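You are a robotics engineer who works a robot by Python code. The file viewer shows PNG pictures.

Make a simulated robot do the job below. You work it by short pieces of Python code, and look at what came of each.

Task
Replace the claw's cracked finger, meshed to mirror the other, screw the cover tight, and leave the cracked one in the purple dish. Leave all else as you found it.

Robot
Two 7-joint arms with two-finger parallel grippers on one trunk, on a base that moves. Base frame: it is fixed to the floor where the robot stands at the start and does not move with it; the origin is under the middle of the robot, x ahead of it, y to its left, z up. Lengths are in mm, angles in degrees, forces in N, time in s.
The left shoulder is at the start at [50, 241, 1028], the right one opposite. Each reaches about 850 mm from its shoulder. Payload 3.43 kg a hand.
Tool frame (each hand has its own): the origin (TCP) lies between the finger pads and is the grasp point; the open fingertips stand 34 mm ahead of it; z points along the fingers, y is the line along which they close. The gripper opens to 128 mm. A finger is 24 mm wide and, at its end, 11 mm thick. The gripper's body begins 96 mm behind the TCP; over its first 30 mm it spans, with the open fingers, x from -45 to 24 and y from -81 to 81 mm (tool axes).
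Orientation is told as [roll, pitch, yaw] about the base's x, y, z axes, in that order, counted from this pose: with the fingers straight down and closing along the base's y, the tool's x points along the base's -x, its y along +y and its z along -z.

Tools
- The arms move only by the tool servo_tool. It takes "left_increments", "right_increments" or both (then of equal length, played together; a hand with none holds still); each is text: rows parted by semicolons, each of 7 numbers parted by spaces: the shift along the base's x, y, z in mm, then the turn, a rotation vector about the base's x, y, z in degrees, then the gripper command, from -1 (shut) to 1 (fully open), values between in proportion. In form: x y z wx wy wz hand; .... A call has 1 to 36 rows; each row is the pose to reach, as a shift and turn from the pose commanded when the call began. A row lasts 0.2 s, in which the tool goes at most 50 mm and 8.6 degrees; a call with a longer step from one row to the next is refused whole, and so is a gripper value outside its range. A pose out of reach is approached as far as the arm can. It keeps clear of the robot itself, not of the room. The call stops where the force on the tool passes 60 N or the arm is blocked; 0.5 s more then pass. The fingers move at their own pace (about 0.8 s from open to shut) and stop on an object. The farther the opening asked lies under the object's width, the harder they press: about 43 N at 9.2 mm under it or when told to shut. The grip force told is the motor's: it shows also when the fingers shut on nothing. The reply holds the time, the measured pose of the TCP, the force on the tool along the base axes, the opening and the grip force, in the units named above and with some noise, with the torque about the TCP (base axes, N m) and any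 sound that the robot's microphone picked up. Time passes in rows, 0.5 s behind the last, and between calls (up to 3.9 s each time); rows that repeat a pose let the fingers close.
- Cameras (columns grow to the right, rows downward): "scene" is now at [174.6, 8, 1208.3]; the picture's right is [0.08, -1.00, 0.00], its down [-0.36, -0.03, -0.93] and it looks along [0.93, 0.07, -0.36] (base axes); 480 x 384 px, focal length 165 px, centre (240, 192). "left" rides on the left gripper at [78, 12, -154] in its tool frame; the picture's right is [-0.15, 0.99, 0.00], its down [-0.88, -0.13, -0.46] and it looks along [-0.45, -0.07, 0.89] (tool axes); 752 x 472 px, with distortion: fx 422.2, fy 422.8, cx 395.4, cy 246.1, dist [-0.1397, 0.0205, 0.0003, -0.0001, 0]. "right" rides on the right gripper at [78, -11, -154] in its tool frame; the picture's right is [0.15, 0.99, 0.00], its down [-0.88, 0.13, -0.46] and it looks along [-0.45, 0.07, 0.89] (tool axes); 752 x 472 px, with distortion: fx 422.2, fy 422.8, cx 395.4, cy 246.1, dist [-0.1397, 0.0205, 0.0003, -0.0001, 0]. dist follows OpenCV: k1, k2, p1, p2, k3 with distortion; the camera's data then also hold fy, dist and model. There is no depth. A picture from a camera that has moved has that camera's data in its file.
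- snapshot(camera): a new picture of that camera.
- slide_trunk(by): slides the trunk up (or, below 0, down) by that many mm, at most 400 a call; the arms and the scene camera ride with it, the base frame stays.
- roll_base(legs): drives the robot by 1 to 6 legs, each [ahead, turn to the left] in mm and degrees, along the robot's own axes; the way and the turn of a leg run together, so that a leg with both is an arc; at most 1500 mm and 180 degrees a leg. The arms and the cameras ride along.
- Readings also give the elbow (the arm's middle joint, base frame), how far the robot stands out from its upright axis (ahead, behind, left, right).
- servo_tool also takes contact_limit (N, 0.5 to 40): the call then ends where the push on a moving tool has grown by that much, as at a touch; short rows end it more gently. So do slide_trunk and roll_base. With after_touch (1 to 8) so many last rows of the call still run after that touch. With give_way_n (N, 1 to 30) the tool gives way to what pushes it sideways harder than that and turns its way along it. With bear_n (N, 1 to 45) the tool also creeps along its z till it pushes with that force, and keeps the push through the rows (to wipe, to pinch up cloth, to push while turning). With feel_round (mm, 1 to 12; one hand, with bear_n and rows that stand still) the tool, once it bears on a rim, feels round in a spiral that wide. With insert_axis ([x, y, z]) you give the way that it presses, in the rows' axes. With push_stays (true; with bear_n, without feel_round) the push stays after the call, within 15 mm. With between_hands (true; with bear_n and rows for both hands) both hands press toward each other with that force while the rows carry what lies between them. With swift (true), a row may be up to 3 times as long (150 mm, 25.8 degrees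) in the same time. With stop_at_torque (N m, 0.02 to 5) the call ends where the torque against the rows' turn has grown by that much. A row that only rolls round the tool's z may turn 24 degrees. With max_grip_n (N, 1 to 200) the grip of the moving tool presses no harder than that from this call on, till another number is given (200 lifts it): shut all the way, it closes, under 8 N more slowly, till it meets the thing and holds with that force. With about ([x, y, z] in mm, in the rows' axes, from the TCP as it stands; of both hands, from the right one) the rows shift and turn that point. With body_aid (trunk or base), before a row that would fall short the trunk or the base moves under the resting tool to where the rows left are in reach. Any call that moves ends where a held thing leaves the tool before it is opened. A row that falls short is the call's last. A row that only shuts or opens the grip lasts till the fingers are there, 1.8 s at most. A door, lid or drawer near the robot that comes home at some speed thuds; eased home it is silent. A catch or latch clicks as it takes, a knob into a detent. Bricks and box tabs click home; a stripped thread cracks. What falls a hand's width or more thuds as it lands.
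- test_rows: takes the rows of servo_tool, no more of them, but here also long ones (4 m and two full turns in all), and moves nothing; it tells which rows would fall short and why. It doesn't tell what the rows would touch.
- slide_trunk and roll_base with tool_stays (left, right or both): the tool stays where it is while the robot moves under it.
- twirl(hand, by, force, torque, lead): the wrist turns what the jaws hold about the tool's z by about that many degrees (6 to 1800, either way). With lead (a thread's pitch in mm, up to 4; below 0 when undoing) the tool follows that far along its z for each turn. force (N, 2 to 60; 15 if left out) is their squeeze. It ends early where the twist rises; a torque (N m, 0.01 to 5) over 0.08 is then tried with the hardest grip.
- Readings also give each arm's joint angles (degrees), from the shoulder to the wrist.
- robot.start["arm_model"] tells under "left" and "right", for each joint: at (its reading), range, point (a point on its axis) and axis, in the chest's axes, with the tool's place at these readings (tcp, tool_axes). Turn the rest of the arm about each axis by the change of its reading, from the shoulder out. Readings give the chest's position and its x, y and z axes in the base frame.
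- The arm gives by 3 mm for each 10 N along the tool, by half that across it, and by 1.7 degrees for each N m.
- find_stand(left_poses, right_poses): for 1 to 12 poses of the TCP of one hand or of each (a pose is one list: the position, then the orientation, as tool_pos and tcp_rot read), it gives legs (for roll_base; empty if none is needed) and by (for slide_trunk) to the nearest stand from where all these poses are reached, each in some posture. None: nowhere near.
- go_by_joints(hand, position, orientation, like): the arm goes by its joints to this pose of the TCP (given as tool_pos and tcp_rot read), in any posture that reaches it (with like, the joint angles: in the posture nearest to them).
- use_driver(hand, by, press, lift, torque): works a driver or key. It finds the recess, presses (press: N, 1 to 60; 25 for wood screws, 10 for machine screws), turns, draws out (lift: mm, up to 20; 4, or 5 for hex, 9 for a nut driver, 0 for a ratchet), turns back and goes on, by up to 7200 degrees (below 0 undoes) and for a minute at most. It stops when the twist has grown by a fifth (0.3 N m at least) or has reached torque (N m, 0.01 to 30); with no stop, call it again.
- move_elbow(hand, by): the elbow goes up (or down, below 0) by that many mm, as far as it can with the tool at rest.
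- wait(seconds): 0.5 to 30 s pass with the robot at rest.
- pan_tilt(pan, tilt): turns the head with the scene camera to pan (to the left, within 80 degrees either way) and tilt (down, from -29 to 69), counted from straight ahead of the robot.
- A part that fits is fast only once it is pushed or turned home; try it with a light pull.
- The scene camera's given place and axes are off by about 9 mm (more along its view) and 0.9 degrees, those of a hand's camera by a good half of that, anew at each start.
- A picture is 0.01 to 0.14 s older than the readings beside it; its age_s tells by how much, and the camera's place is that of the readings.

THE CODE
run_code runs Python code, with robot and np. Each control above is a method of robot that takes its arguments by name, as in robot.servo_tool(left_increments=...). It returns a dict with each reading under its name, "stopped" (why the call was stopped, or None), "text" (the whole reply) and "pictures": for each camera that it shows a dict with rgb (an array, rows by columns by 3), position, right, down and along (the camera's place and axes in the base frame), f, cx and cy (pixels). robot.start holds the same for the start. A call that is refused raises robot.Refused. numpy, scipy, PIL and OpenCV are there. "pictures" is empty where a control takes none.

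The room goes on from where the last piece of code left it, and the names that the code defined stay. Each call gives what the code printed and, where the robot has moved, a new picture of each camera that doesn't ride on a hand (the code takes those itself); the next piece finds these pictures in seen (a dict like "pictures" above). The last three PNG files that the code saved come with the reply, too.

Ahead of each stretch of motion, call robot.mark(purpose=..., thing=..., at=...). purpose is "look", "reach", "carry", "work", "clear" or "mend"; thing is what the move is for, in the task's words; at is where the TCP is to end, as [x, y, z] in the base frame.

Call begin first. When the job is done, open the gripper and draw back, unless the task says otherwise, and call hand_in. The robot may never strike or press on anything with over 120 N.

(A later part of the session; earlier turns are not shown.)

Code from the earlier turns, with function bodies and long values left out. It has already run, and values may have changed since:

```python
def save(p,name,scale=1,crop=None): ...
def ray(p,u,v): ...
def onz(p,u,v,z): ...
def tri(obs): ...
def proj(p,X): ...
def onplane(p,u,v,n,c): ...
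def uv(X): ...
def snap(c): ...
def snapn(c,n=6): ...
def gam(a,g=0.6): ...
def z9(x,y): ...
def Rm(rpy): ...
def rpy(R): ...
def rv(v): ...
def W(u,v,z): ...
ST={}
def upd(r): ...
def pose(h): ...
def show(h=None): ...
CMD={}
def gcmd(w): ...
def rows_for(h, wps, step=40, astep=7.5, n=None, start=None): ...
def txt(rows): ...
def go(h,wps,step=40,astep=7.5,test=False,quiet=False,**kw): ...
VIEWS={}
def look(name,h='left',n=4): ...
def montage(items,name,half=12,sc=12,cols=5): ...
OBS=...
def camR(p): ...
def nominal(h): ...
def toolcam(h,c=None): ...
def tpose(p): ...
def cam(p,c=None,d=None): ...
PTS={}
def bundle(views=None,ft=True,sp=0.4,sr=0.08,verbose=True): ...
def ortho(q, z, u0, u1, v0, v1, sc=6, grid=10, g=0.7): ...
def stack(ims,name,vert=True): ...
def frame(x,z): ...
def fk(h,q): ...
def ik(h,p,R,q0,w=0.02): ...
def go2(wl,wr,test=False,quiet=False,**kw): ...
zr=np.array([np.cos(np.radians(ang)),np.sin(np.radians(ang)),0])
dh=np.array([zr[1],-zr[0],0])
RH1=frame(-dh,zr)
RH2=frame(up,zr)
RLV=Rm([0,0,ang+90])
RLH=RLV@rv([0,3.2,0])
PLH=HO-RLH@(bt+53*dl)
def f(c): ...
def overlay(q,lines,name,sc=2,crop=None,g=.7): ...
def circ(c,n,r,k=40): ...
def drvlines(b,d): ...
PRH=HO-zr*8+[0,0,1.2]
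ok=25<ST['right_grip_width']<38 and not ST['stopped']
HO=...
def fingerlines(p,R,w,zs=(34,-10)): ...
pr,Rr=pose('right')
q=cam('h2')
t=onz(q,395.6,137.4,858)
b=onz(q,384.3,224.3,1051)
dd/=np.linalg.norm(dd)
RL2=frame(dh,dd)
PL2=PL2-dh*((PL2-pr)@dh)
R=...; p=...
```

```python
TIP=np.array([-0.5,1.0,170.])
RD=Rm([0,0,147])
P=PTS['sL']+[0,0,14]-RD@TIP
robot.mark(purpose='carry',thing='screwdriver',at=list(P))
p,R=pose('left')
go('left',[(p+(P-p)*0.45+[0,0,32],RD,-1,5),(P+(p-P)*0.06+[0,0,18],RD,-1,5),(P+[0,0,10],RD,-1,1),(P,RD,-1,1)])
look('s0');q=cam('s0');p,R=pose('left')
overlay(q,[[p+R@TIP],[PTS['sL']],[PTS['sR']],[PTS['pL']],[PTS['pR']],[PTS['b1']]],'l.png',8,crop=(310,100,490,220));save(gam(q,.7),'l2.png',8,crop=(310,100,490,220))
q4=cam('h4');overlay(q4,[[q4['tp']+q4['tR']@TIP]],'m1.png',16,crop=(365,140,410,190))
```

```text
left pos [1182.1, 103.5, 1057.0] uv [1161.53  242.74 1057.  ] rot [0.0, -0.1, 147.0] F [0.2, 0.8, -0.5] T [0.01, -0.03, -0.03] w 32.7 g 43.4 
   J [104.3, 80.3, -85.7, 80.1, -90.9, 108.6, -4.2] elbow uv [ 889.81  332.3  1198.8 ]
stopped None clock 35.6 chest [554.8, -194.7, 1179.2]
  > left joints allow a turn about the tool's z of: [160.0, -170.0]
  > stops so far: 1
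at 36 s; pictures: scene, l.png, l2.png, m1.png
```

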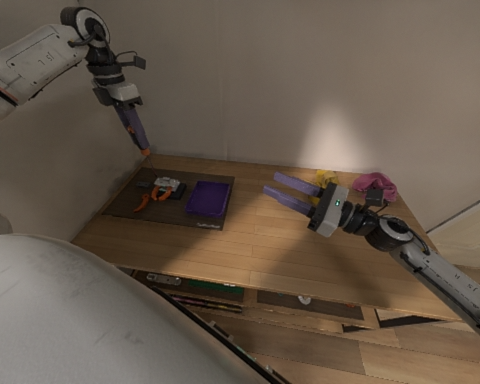

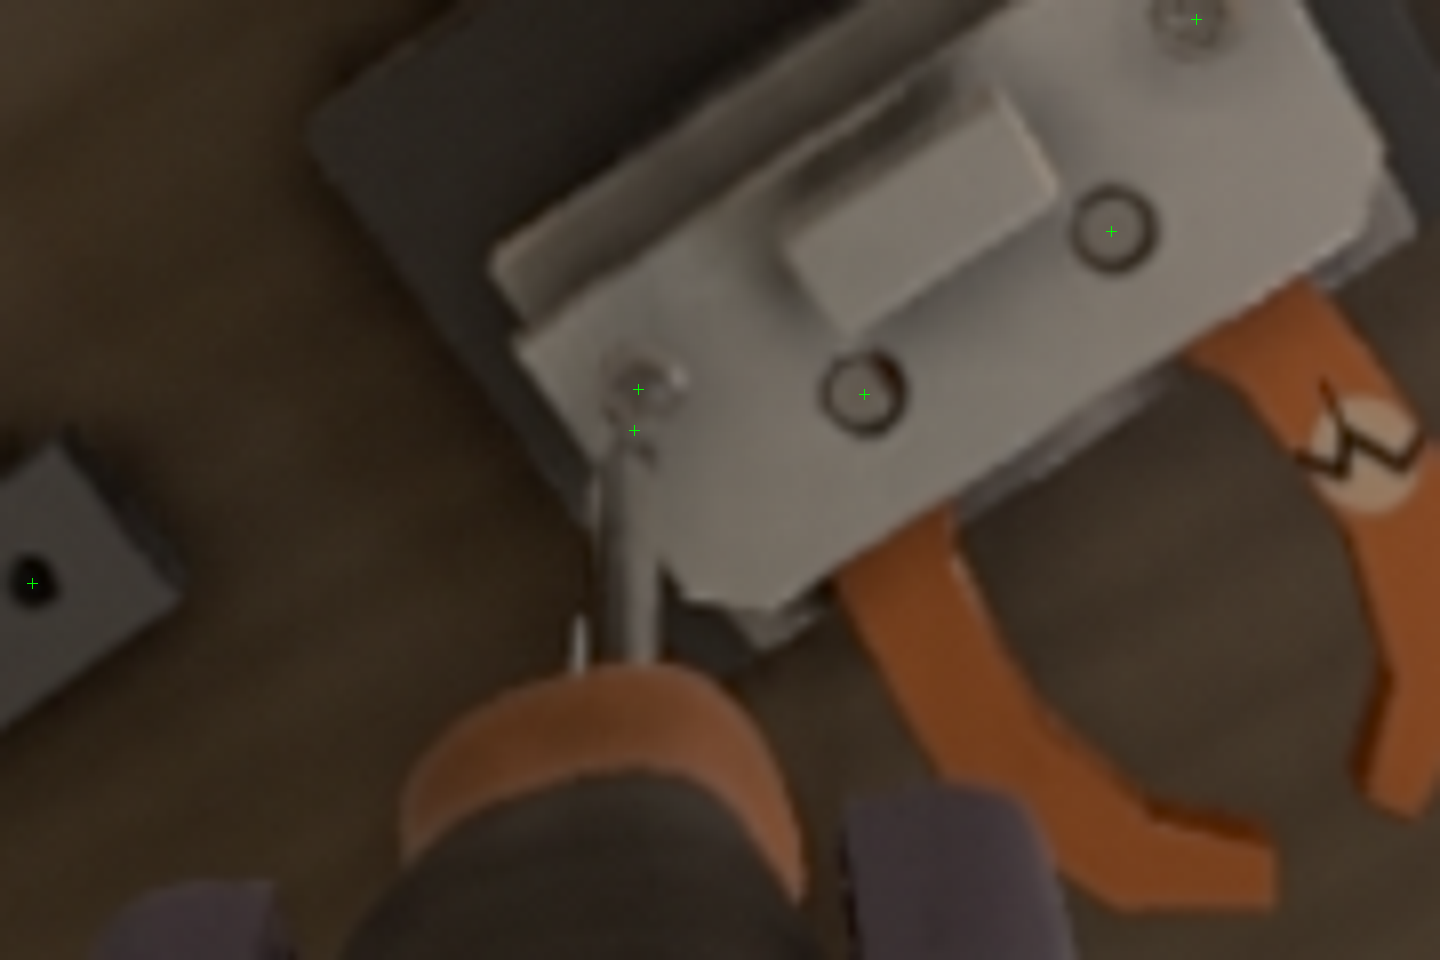

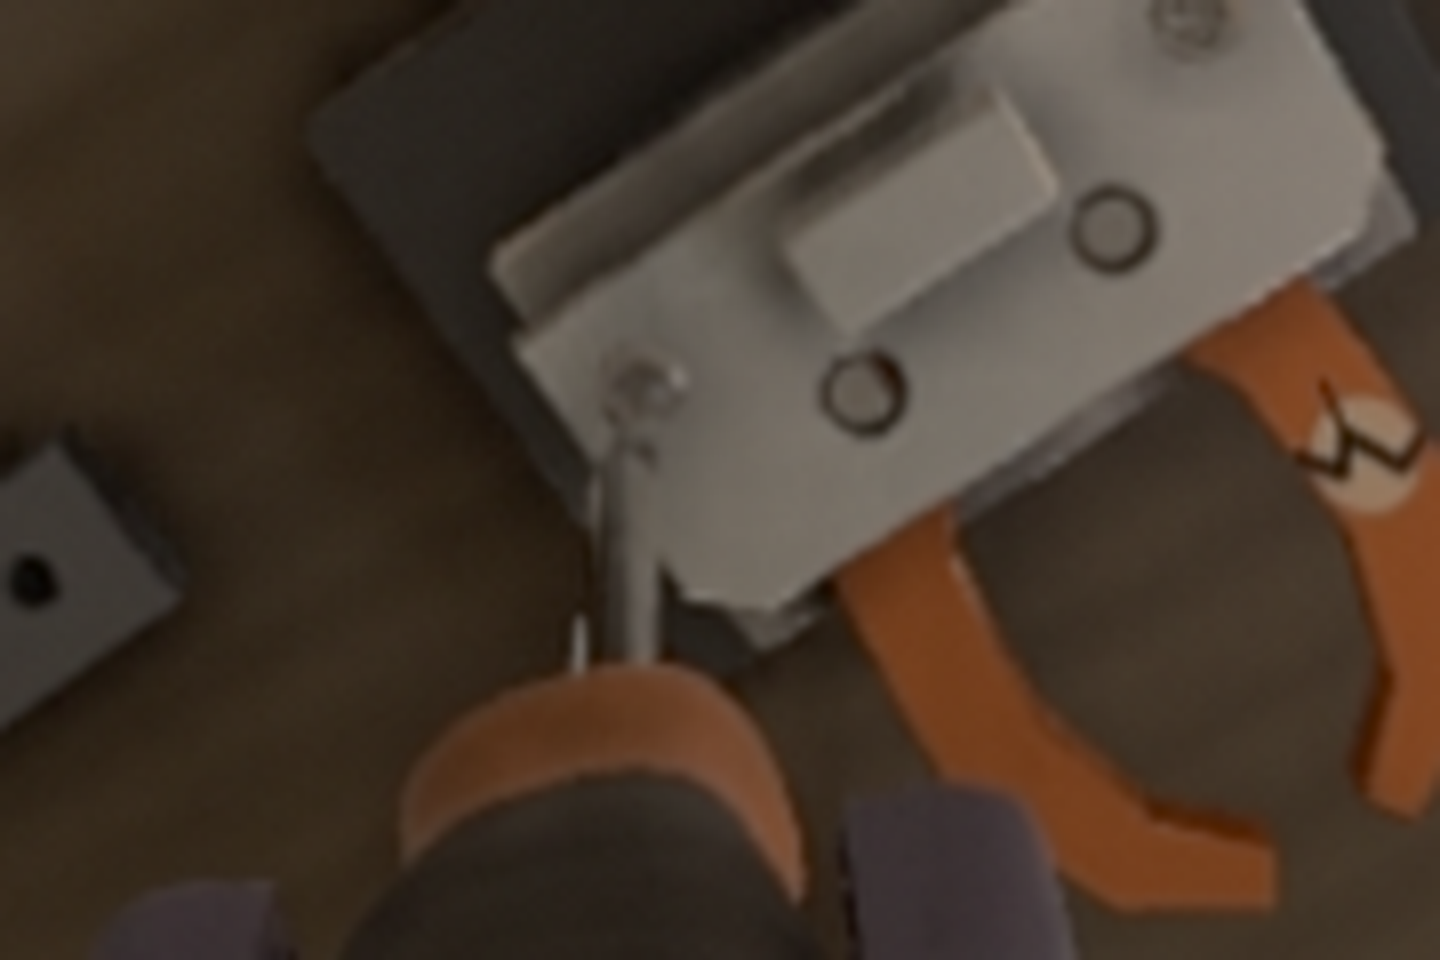

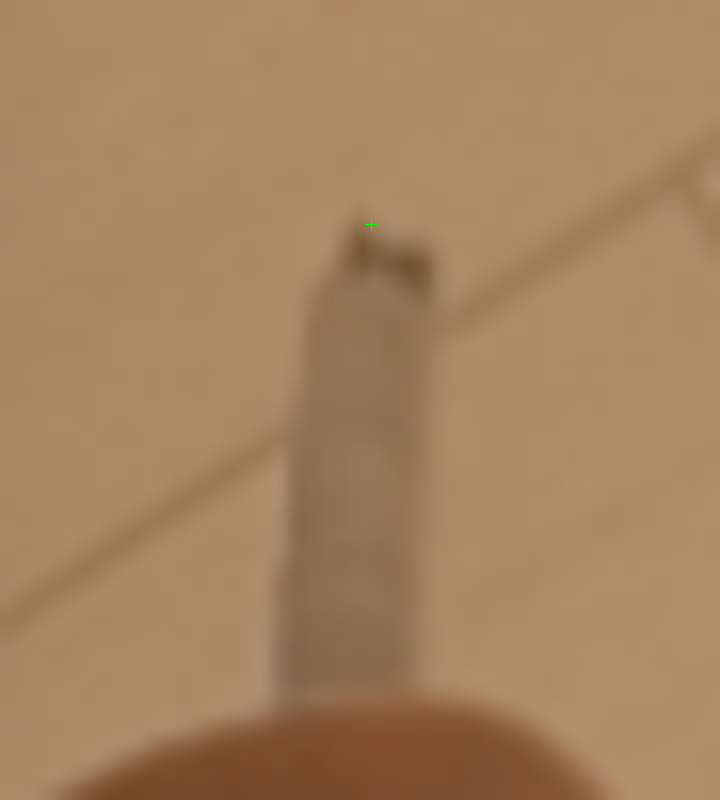

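```python
OBS['s0']=dict(pL=(310+865/8,100+393/8),pR=(310+1114/8,100+229/8),b1=(310+34/8,100+581/8),sL=(310+644/8,100+390/8),sR=(310+1189/8,100+16/8),cBL=(310+515/8,100+349/8))
bundle()
P=PTS['sL']+[0,0,6]-RD@TIP
robot.mark(purpose='work',thing='cover screw',at=list(P))
p,R=pose('left');e=p-CMD['left'][0];print(e)
go('left',[(P-e*[.5,.5,0],RD,-1,1)])
r=upd(robot.use_driver(hand='left',by=-1440,press=10));CMD.pop('left',None);show('left')
look('s1');save(gam(VIEWS['s1'],.7),'l2.png',8,crop=(300,90,480,220))
look('rs1','right');save(gam(VIEWS['rs1'],.7),'r.png',8,crop=(220,130,380,240))
```

```text
cal [ 7.93  6.36  0.42 -0.2  -0.32 -0.12 11.85  1.18 -0.01] sd [0.68 0.44 1.13 0.09 0.13 0.12 0.22 0.32 0.69] cost 14.121766770485955 143
a0 [ 0.06 -0.02  0.   -0.   -0.01 -0.  ]
a1 [-0.17  0.3   0.02  0.03 -0.01 -0.02]
a2 [ 0.45 -0.64 -0.14 -0.04  0.03  0.08]
a3 [-0.52  0.39  0.06  0.01  0.   -0.03]
a4 [ 0.11 -0.22  0.01  0.01 -0.01 -0.  ]
s0 [ 0.01  0.03  0.04  0.01  0.   -0.  ]
b1 [1201.83  182.44  819.49] [1171.77  323.46  819.49] [0.38 0.58 1.6 ]
b2 [1205.71  212.71  818.68] [1172.05  353.97  818.68] [0.48 0.78 1.79]
cBL [1192.08  110.22  868.78] [1170.64  250.59  868.78] [0.34 0.47 1.42]
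cBR [1181.21   27.3   870.26] [1169.67  166.97  870.26] [1.06 0.62 3.02]
dtip [1258.84 -103.77  813.15] [1262.27   46.02  813.15] [0.96 0.71 1.77]
hub [1135.43  157.71  817.44] [1108.77  291.04  817.44] [0.37 0.49 1.56]
matFR [ 999.38 -159.82  805.15] [1011.27  -40.36  805.15] [0.77 0.75 1.85]
pL [1164.61   86.28  868.47] [1146.2   223.56  868.47] [0.29 0.33 1.34]
pR [1161.14   56.55  868.37] [1146.28  193.64  868.37] [0.3 0.3 1.3]
sL [1180.94  102.51  872.62] [1160.5   241.61  872.62] [0.33 0.4  1.36]
sR [1172.88   37.15  871.74] [1160.23  175.76  871.74] [0.33 0.33 1.34]
[ 0.3   0.16 -0.05 -0.36 -0.07  0.55  0.24 -0.46 -0.39  0.69 -0.08 -0.38]
[0.15 0.3  0.48]
left pos [1181.1, 103.2, 1050.1] uv [1160.57  242.32 1050.1 ] rot [0.1, -0.1, 147.1] F [0.2, -0.2, -1.3] T [-0.01, 0.01, -0.02] w 32.7 g 43.4 
   J [103.3, 80.7, -86.0, 80.6, -90.7, 107.3, -4.0] elbow uv [ 888.55  331.04 1197.1 ]
stopped None clock 36.3 chest [554.7, -194.7, 1179.2]
  > left joints allow a turn about the tool's z of: [160.0, -170.0]
  > stops so far: 1
Traceback (most recent call last):
  File "code26", line 8, in <module>
    r=upd(robot.use_driver(hand='left',by=-1440,press=10));CMD.pop('left',None);show('left')
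          ~~~~~~~~~~~~~~~~^^^^^^^^^^^^^^^^^^^^^^^^^^^^^^^
Refused: null is not a number from 0 to 20
at 36 s; pictures: scene
```

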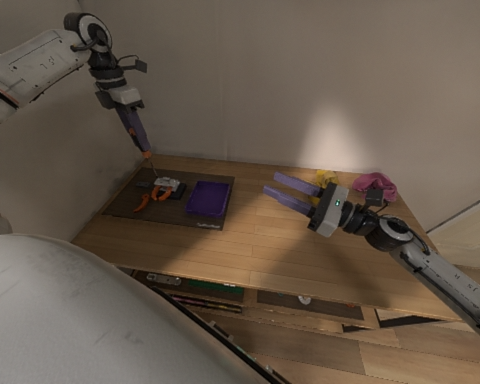

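```python
r=upd(robot.use_driver(hand='left',by=-1440,press=10,lift=4,torque=1.5));CMD.pop('left',None);show('left')
look('s1');save(gam(VIEWS['s1'],.7),'l2.png',8,crop=(300,90,480,220))
look('rs1','right');save(gam(VIEWS['rs1'],.7),'r.png',8,crop=(220,130,380,240))
```

```text
left pos [1180.4, 102.2, 1048.7] uv [1160.    241.25 1048.7 ] rot [0.1, 0.8, -94.7] F [-0.8, 0.5, -1.6] T [-0.04, 0.02, 0.03] w 32.7 g 42.8 
   J [65.3, 77.1, -39.5, 81.8, -100.8, 115.3, 114.1] elbow uv [ 901.09  323.06 1162.4 ]
stopped None clock 95.6 chest [556.1, -193.8, 1181.5]
  > stops so far: 1
  > turned: -851.0
at 96 s; pictures: scene, l2.png, r.png
```

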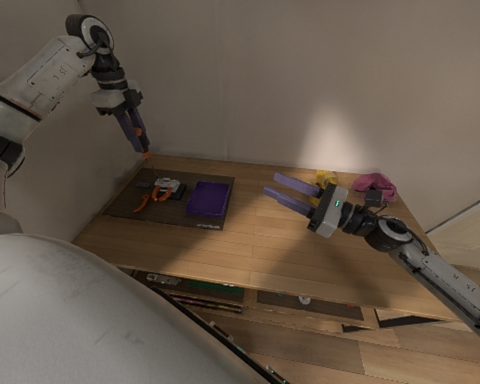

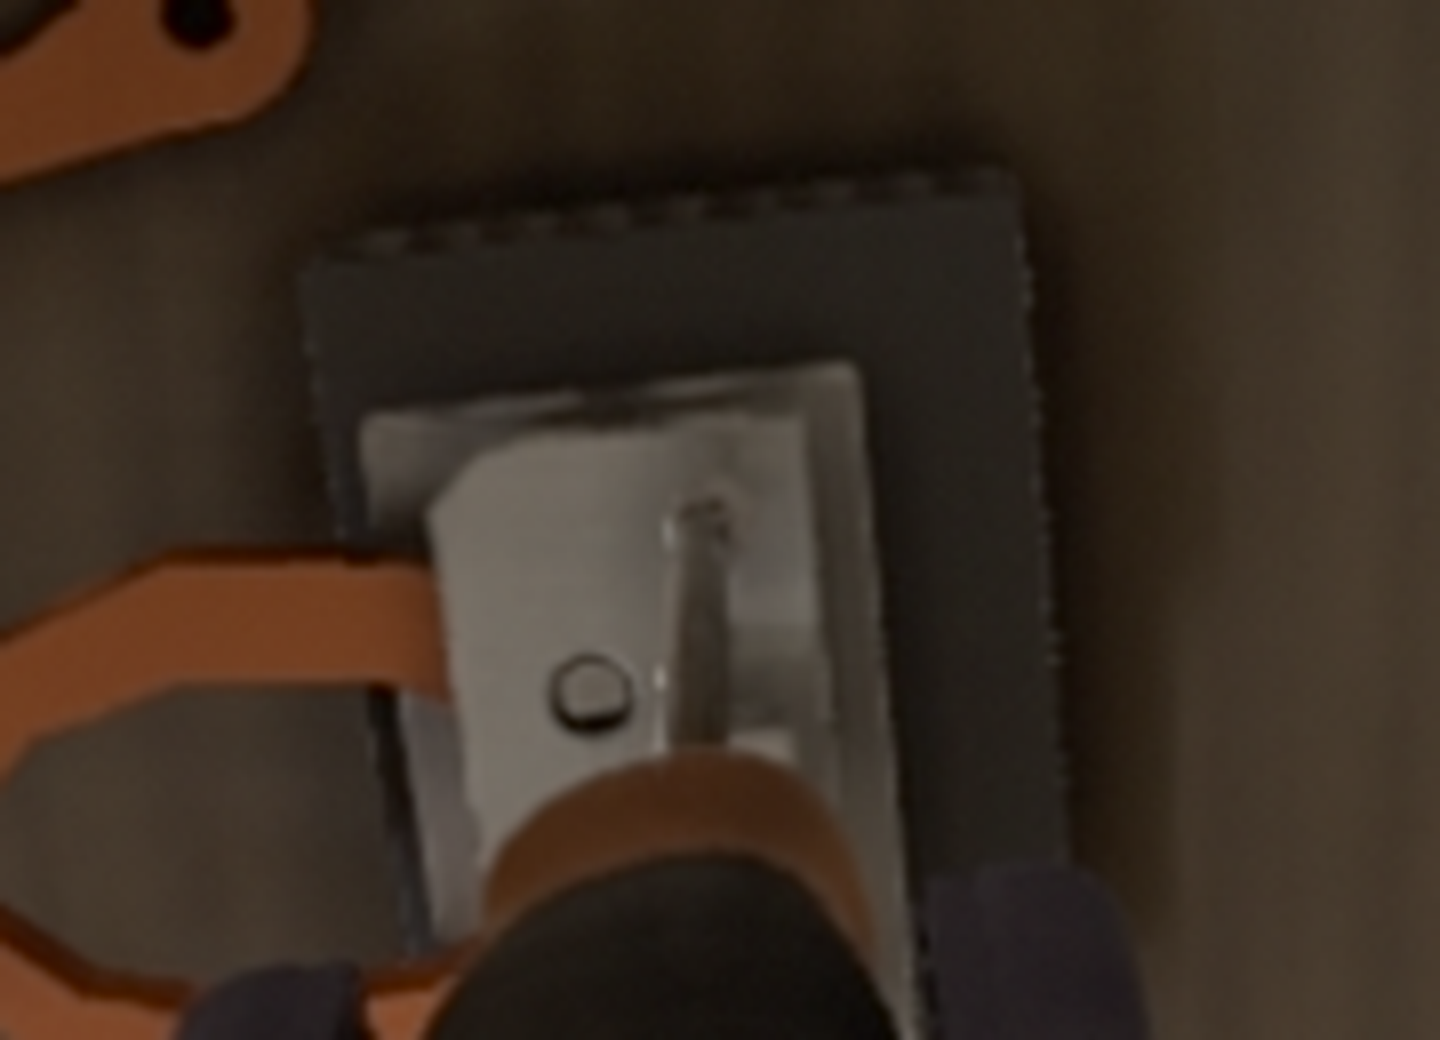

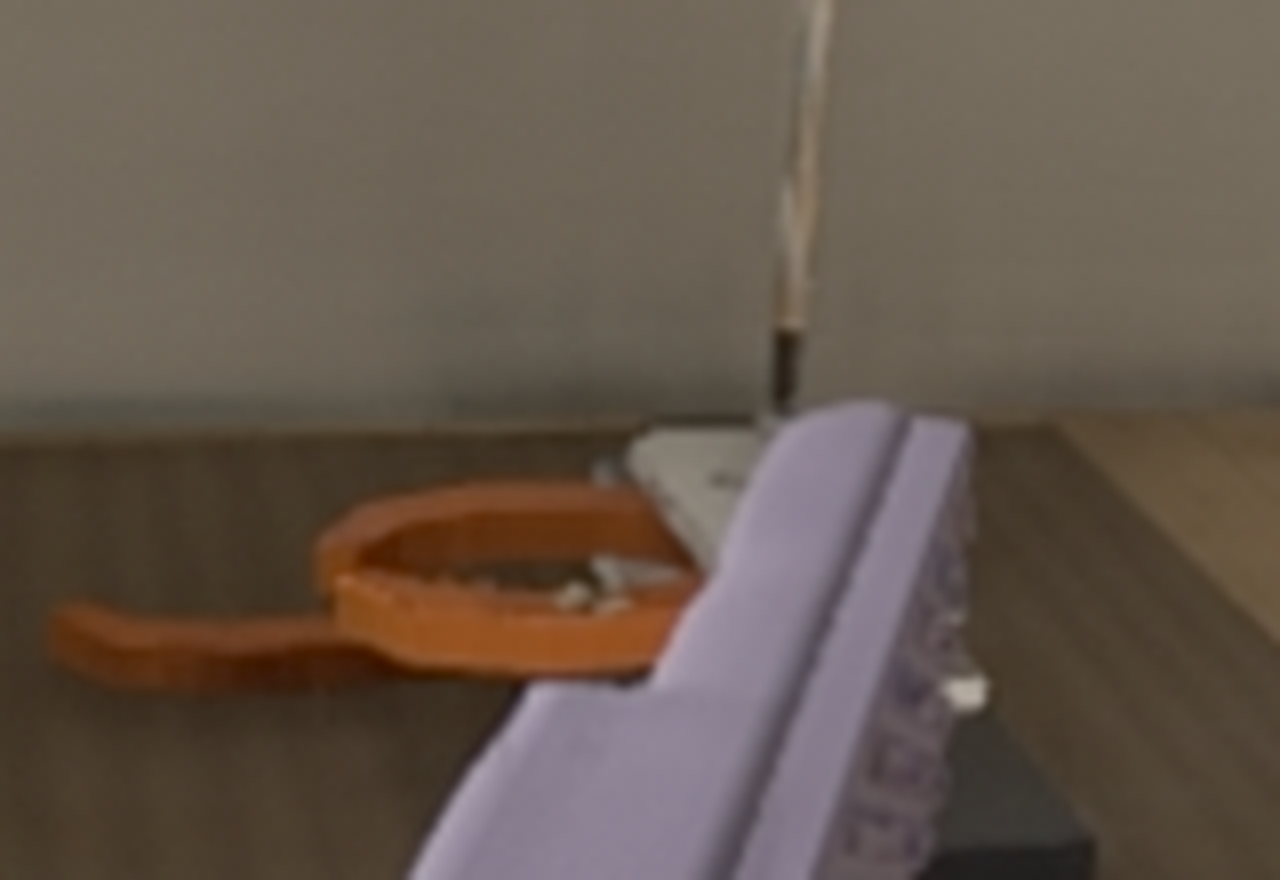

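```python
print(r['text'][-400:])
robot.mark(purpose='look',thing='cover screw',at=list(PRH-zr*70))
go('right',[(None,None,gcmd(100),1)],quiet=True);show('left')
look('rs2','right',8);q=cam('rs2');p,R=pose('left')
stack([overlay(q,[],None,16,crop=(280,160,360,200)),overlay(q,[[p+R@TIP],[PTS['sL']],[PTS['sR']],[PTS['pL']],[PTS['pR']]],None,16,crop=(280,160,360,200))],'r.png')
```

```text
[52.7, 29.1, -70.7, 93.3, -33.5, 27.7, -88.3]
right_elbow: [612.6, -658.9, 1017.9]
trunk travel left (down, up): [-353.0, 48.0]
robot x, y, heading: [554.2, -194.7, -29.2]
stands out: [524.0, 280.0, 658.0, 445.0]
chest position: [556.1, -193.8, 1181.5]
chest axes: [[0.8744, -0.4853, -0.0001], [0.4853, 0.8744, -0.0001], [0.0001, 0.0, 1.0]]
head pan, tilt: [29.9, 47.0]
stops so far: 1
turned: -851.0
left pos [1180.3, 102.4, 1048.6] uv [1159.87  241.43 1048.6 ] rot [0.1, 0.8, -94.7] F [-0.6, -0.1, -1.2] T [0.0, -0.01, 0.02] w 32.7 g 43.0 
   J [65.2, 77.2, -39.6, 81.9, -100.8, 115.3, 114.1] elbow uv [ 901.09  323.06 1162.4 ]
stopped None clock 96.8 chest [556.1, -193.8, 1181.5]
  > left_mean force: [-0.22, -0.19, -0.55]
  > right_mean force: [-0.09, -0.03, -0.26]
  > right joints allow a turn about the tool's z of: [330.0, -100.0]
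  > stops so far: 1
at 97 s; pictures: scene, r.png
```

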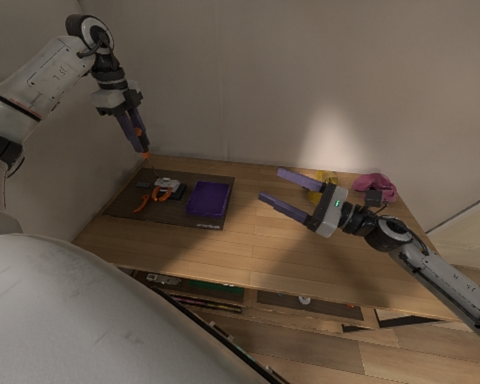

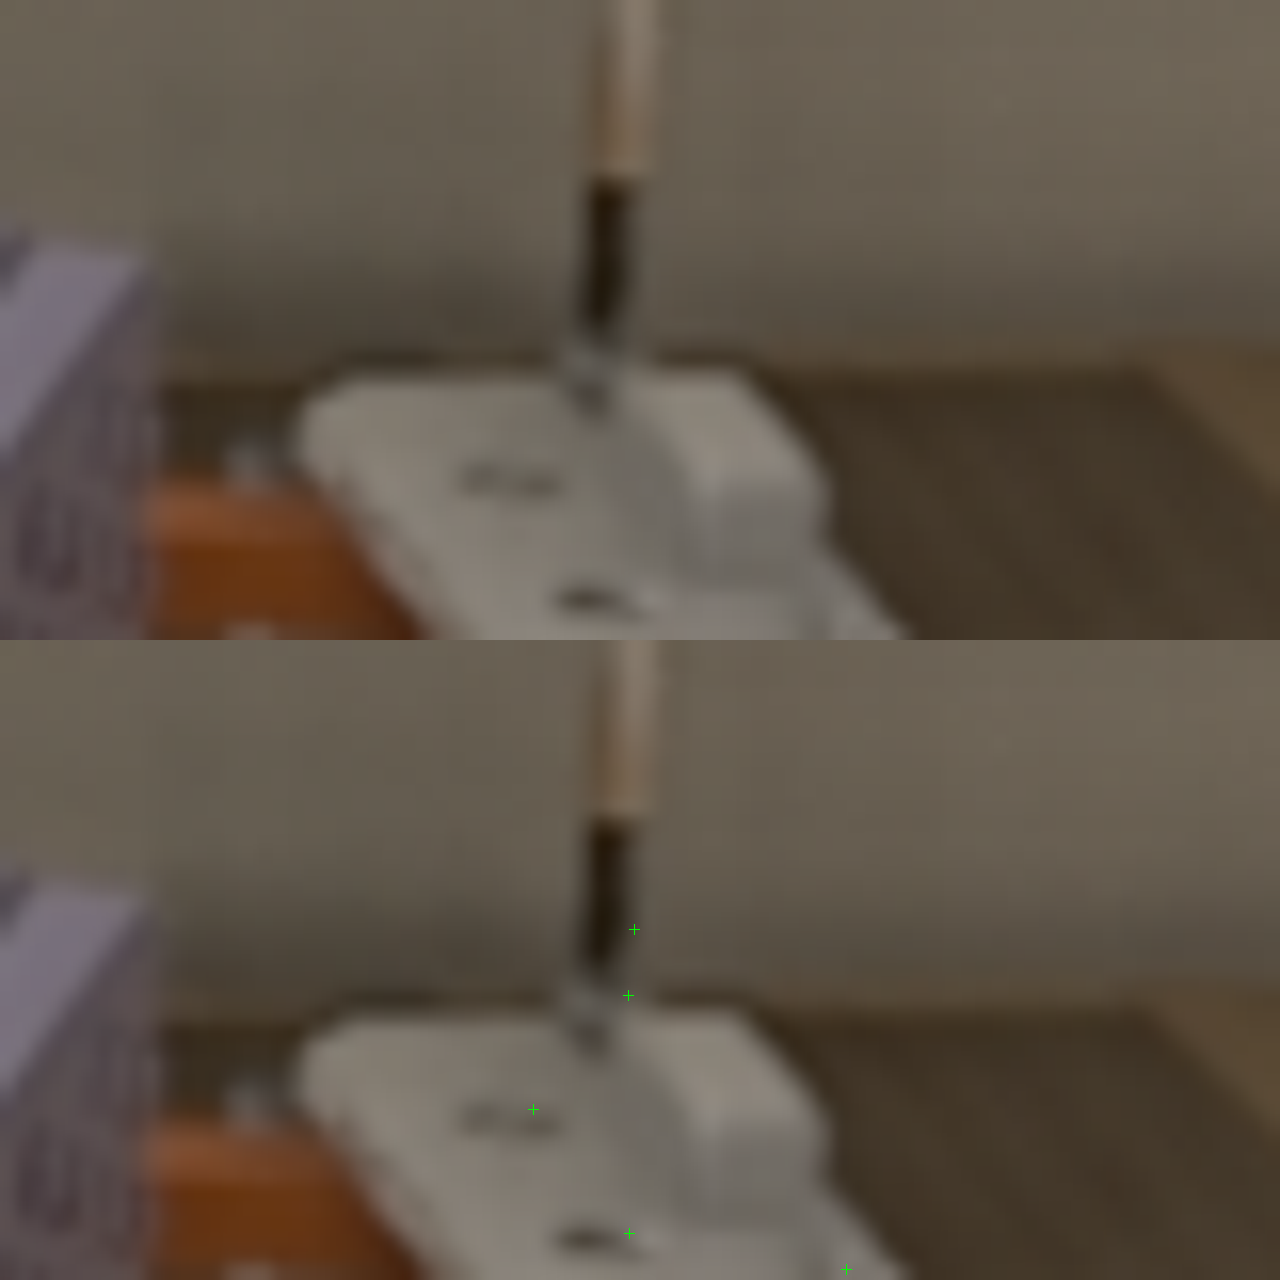

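```python
TIP=np.array([-0.3,1.0,173.])
def side(name,fn='r.png'):
    look(name,'right',8);q=cam(name)
    return overlay(q,[],None,16,crop=(280,160,360,210))
RD2=Rm([0,0,-94.7]);P=PTS['sL']+[0,0,7.5]-RD2@TIP
robot.mark(purpose='work',thing='cover screw',at=list(P))
go('left',[(P,RD2,-1,2)],quiet=True)
r=upd(robot.move_elbow(hand='left',by=60));show('left')
p,R=pose('left');print(p+R@TIP-PTS['sL'])
```

```text
left pos [1180.8, 102.6, 1055.2] uv [1160.35  241.69 1055.2 ] rot [-0.2, 0.0, -94.7] F [0.4, 0.1, -0.3] T [0.04, 0.03, -0.04] w 32.7 g 42.7 
   J [132.7, 79.3, -120.6, 80.5, -84.6, 102.8, 114.1] elbow uv [ 884.35  331.64 1223.4 ]
stopped None clock 99.9 chest [555.6, -195.3, 1180.8]
  > stops so far: 1
[ 0.23 -0.24  9.57]
at 100 s; pictures: scene
```

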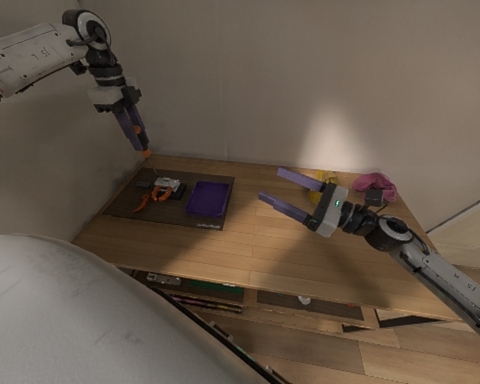

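```python
i1=side('rs3')
r=upd(robot.use_driver(hand='left',by=-1440,press=10,lift=4,torque=1.5));CMD.pop('left',None);show('left')
p,R=pose('left');print(p+R@TIP-PTS['sL'])
look('s2');save(gam(VIEWS['s2'],.7),'l2.png',8,crop=(300,90,480,220))
stack([i1,side('rs4')],'r.png')
```

```text
left pos [1180.4, 103.2, 1052.0] uv [1159.88  242.24 1052.  ] rot [-0.1, 0.8, -81.4] F [0.6, 0.9, -1.4] T [-0.01, 0.01, 0.0] w 32.6 g 43.1 
   J [91.3, 80.2, -71.7, 81.1, -93.6, 109.9, 127.8] elbow uv [ 892.6   330.01 1189.  ]
stopped None clock 154.5 chest [555.9, -195.3, 1181.2]
  > stops so far: 1
  > turned: -293.0
[-0.17  2.89  6.39]
at 155 s; pictures: scene, l2.png, r.png
```

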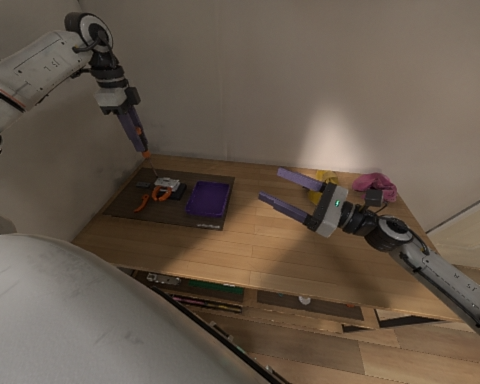

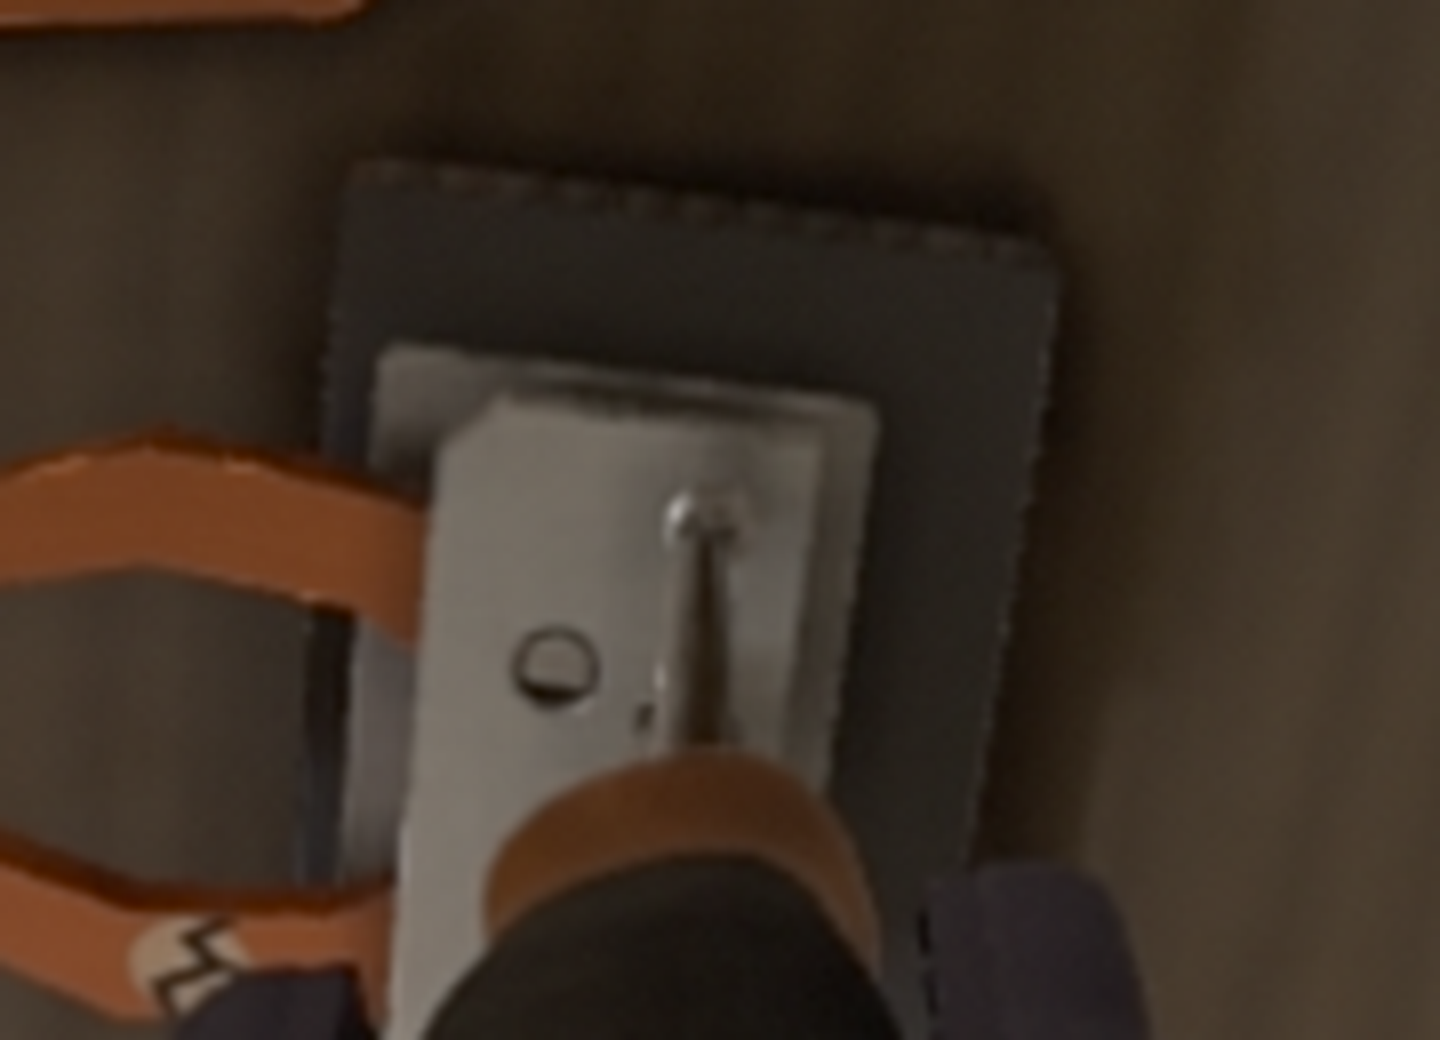

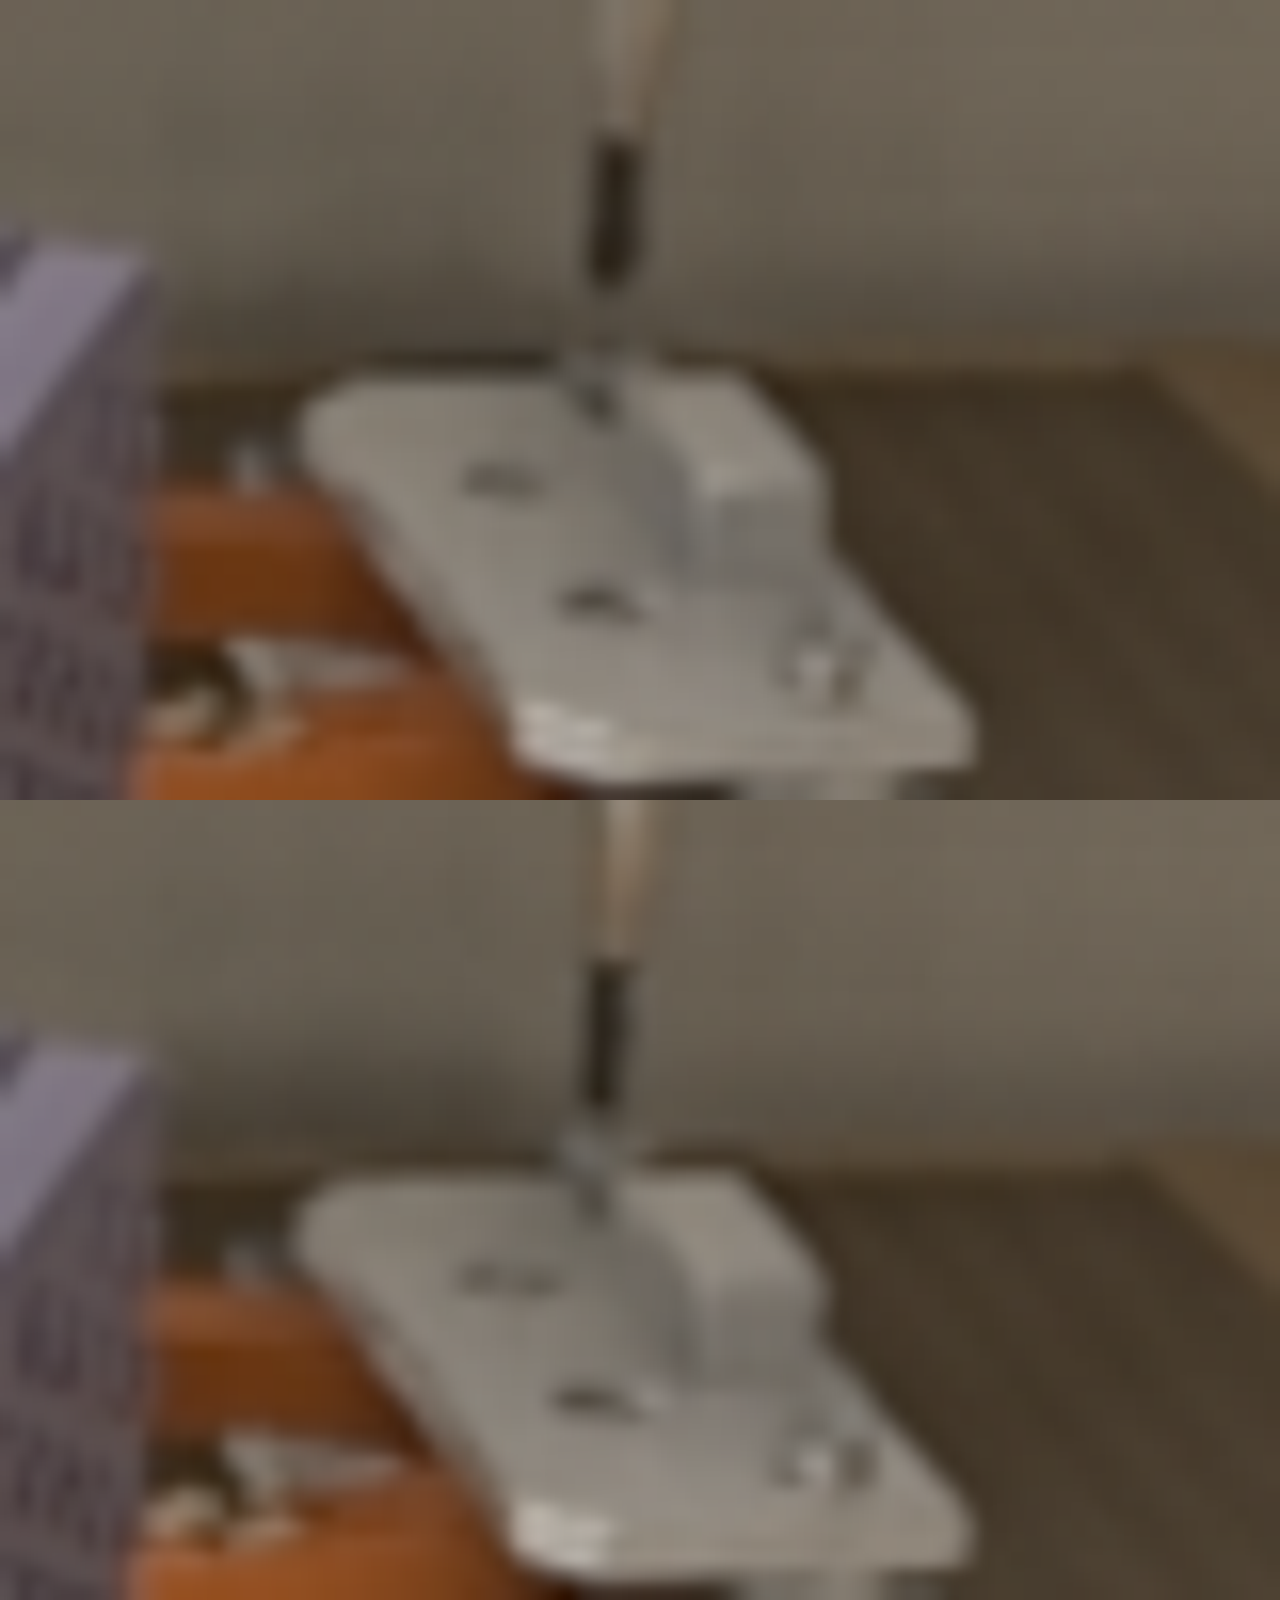

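```python
P=PTS['sR']+[0,0,6]-RD@TIP
robot.mark(purpose='carry',thing='screwdriver',at=list(P))
p,R=pose('left')
go('left',[(p+[0,0,14],Rm([0,0,247]),-1,4),(P+[0,0,16],Rm([0,0,170]),-1,10),(P,RD,-1,3)])
look('s3');q=cam('s3');p,R=pose('left');print(p+R@TIP-PTS['sR'])
overlay(q,[[p+R@TIP],[PTS['sL']],[PTS['sL']+[0,0,5]],[PTS['sR']],[PTS['pL']],[PTS['pR']],[PTS['b1']]],'l.png',10,crop=(300,120,440,220))
stack([side('rs5')],'r.png')
```

```text
left pos [1174.8, 37.4, 1049.7] uv [1162.11  176.24 1049.7 ] rot [0.3, 0.0, 147.3] F [0.3, -1.1, -1.0] T [0.0, 0.03, -0.01] w 32.6 g 42.7 
   J [91.0, 75.5, -72.0, 86.2, -90.9, 108.9, 6.9] elbow uv [ 911.9   313.48 1191.4 ]
stopped None clock 158.5 chest [555.8, -195.5, 1181.2]
  > left joints allow a turn about the tool's z of: [170.0, -160.0]
  > stops so far: 1
[ 0.64 -1.19  4.97]
at 159 s; pictures: scene, l.png, r.png
```

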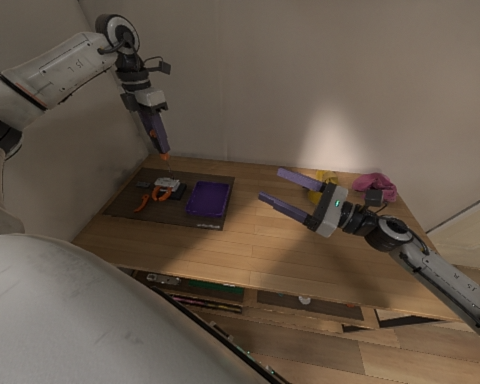

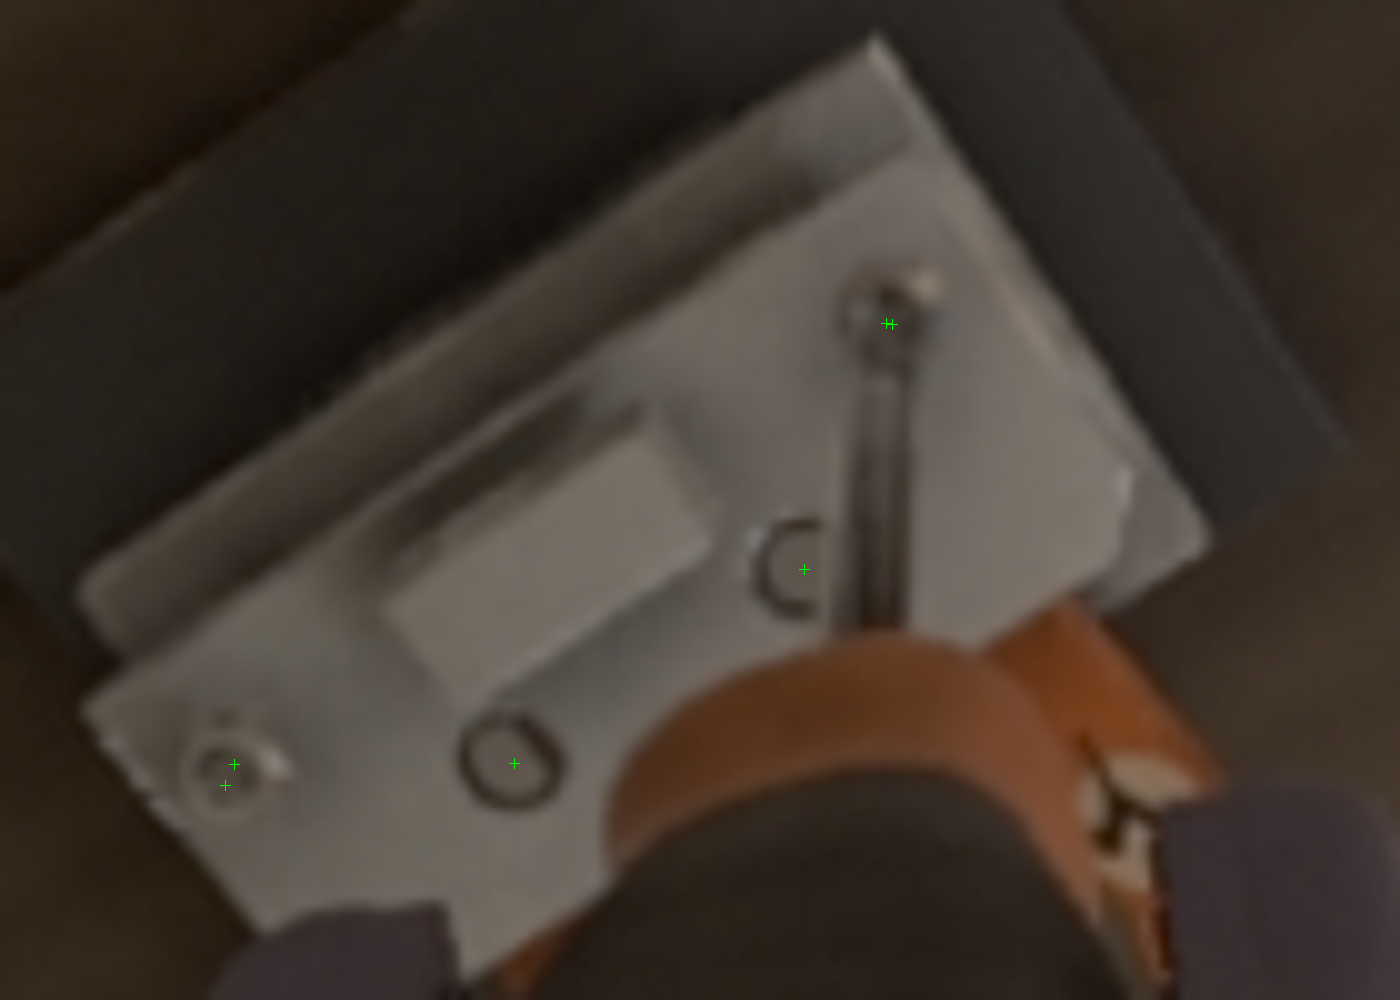

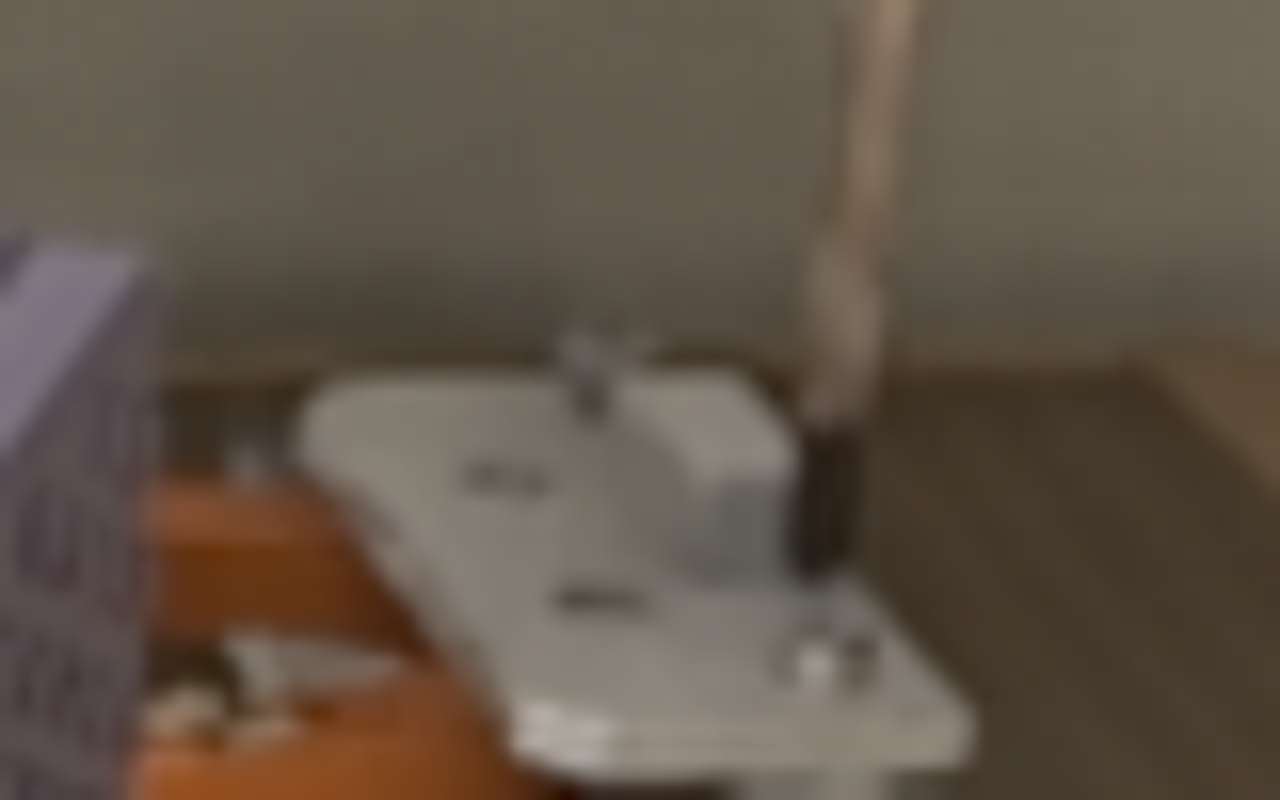

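```python
robot.mark(purpose='work',thing='cover screw',at=list(P))
r=upd(robot.use_driver(hand='left',by=-720,press=10,lift=4,torque=1.5));CMD.pop('left',None);show('left')
p,R=pose('left');print(p+R@TIP-PTS['sR'])
look('s4');save(gam(VIEWS['s4'],.7),'l2.png',8,crop=(300,90,480,220))
stack([side('rs6')],'r.png')
```

```text
left pos [1173.6, 37.7, 1044.3] uv [1160.88  176.39 1044.3 ] rot [0.2, 1.2, 133.7] F [-0.3, -0.4, -0.9] T [-0.05, 0.02, 0.01] w 32.6 g 42.9 
   J [72.5, 74.6, -49.9, 87.9, -95.6, 111.7, -6.6] elbow uv [ 914.08  312.93 1168.1 ]
stopped None clock 216.0 chest [555.2, -194.3, 1182.8]
  > stops so far: 1
  > turned: -718.0
[ 1.85 -2.96 -0.4 ]
at 216 s; pictures: scene, l2.png, r.png
```

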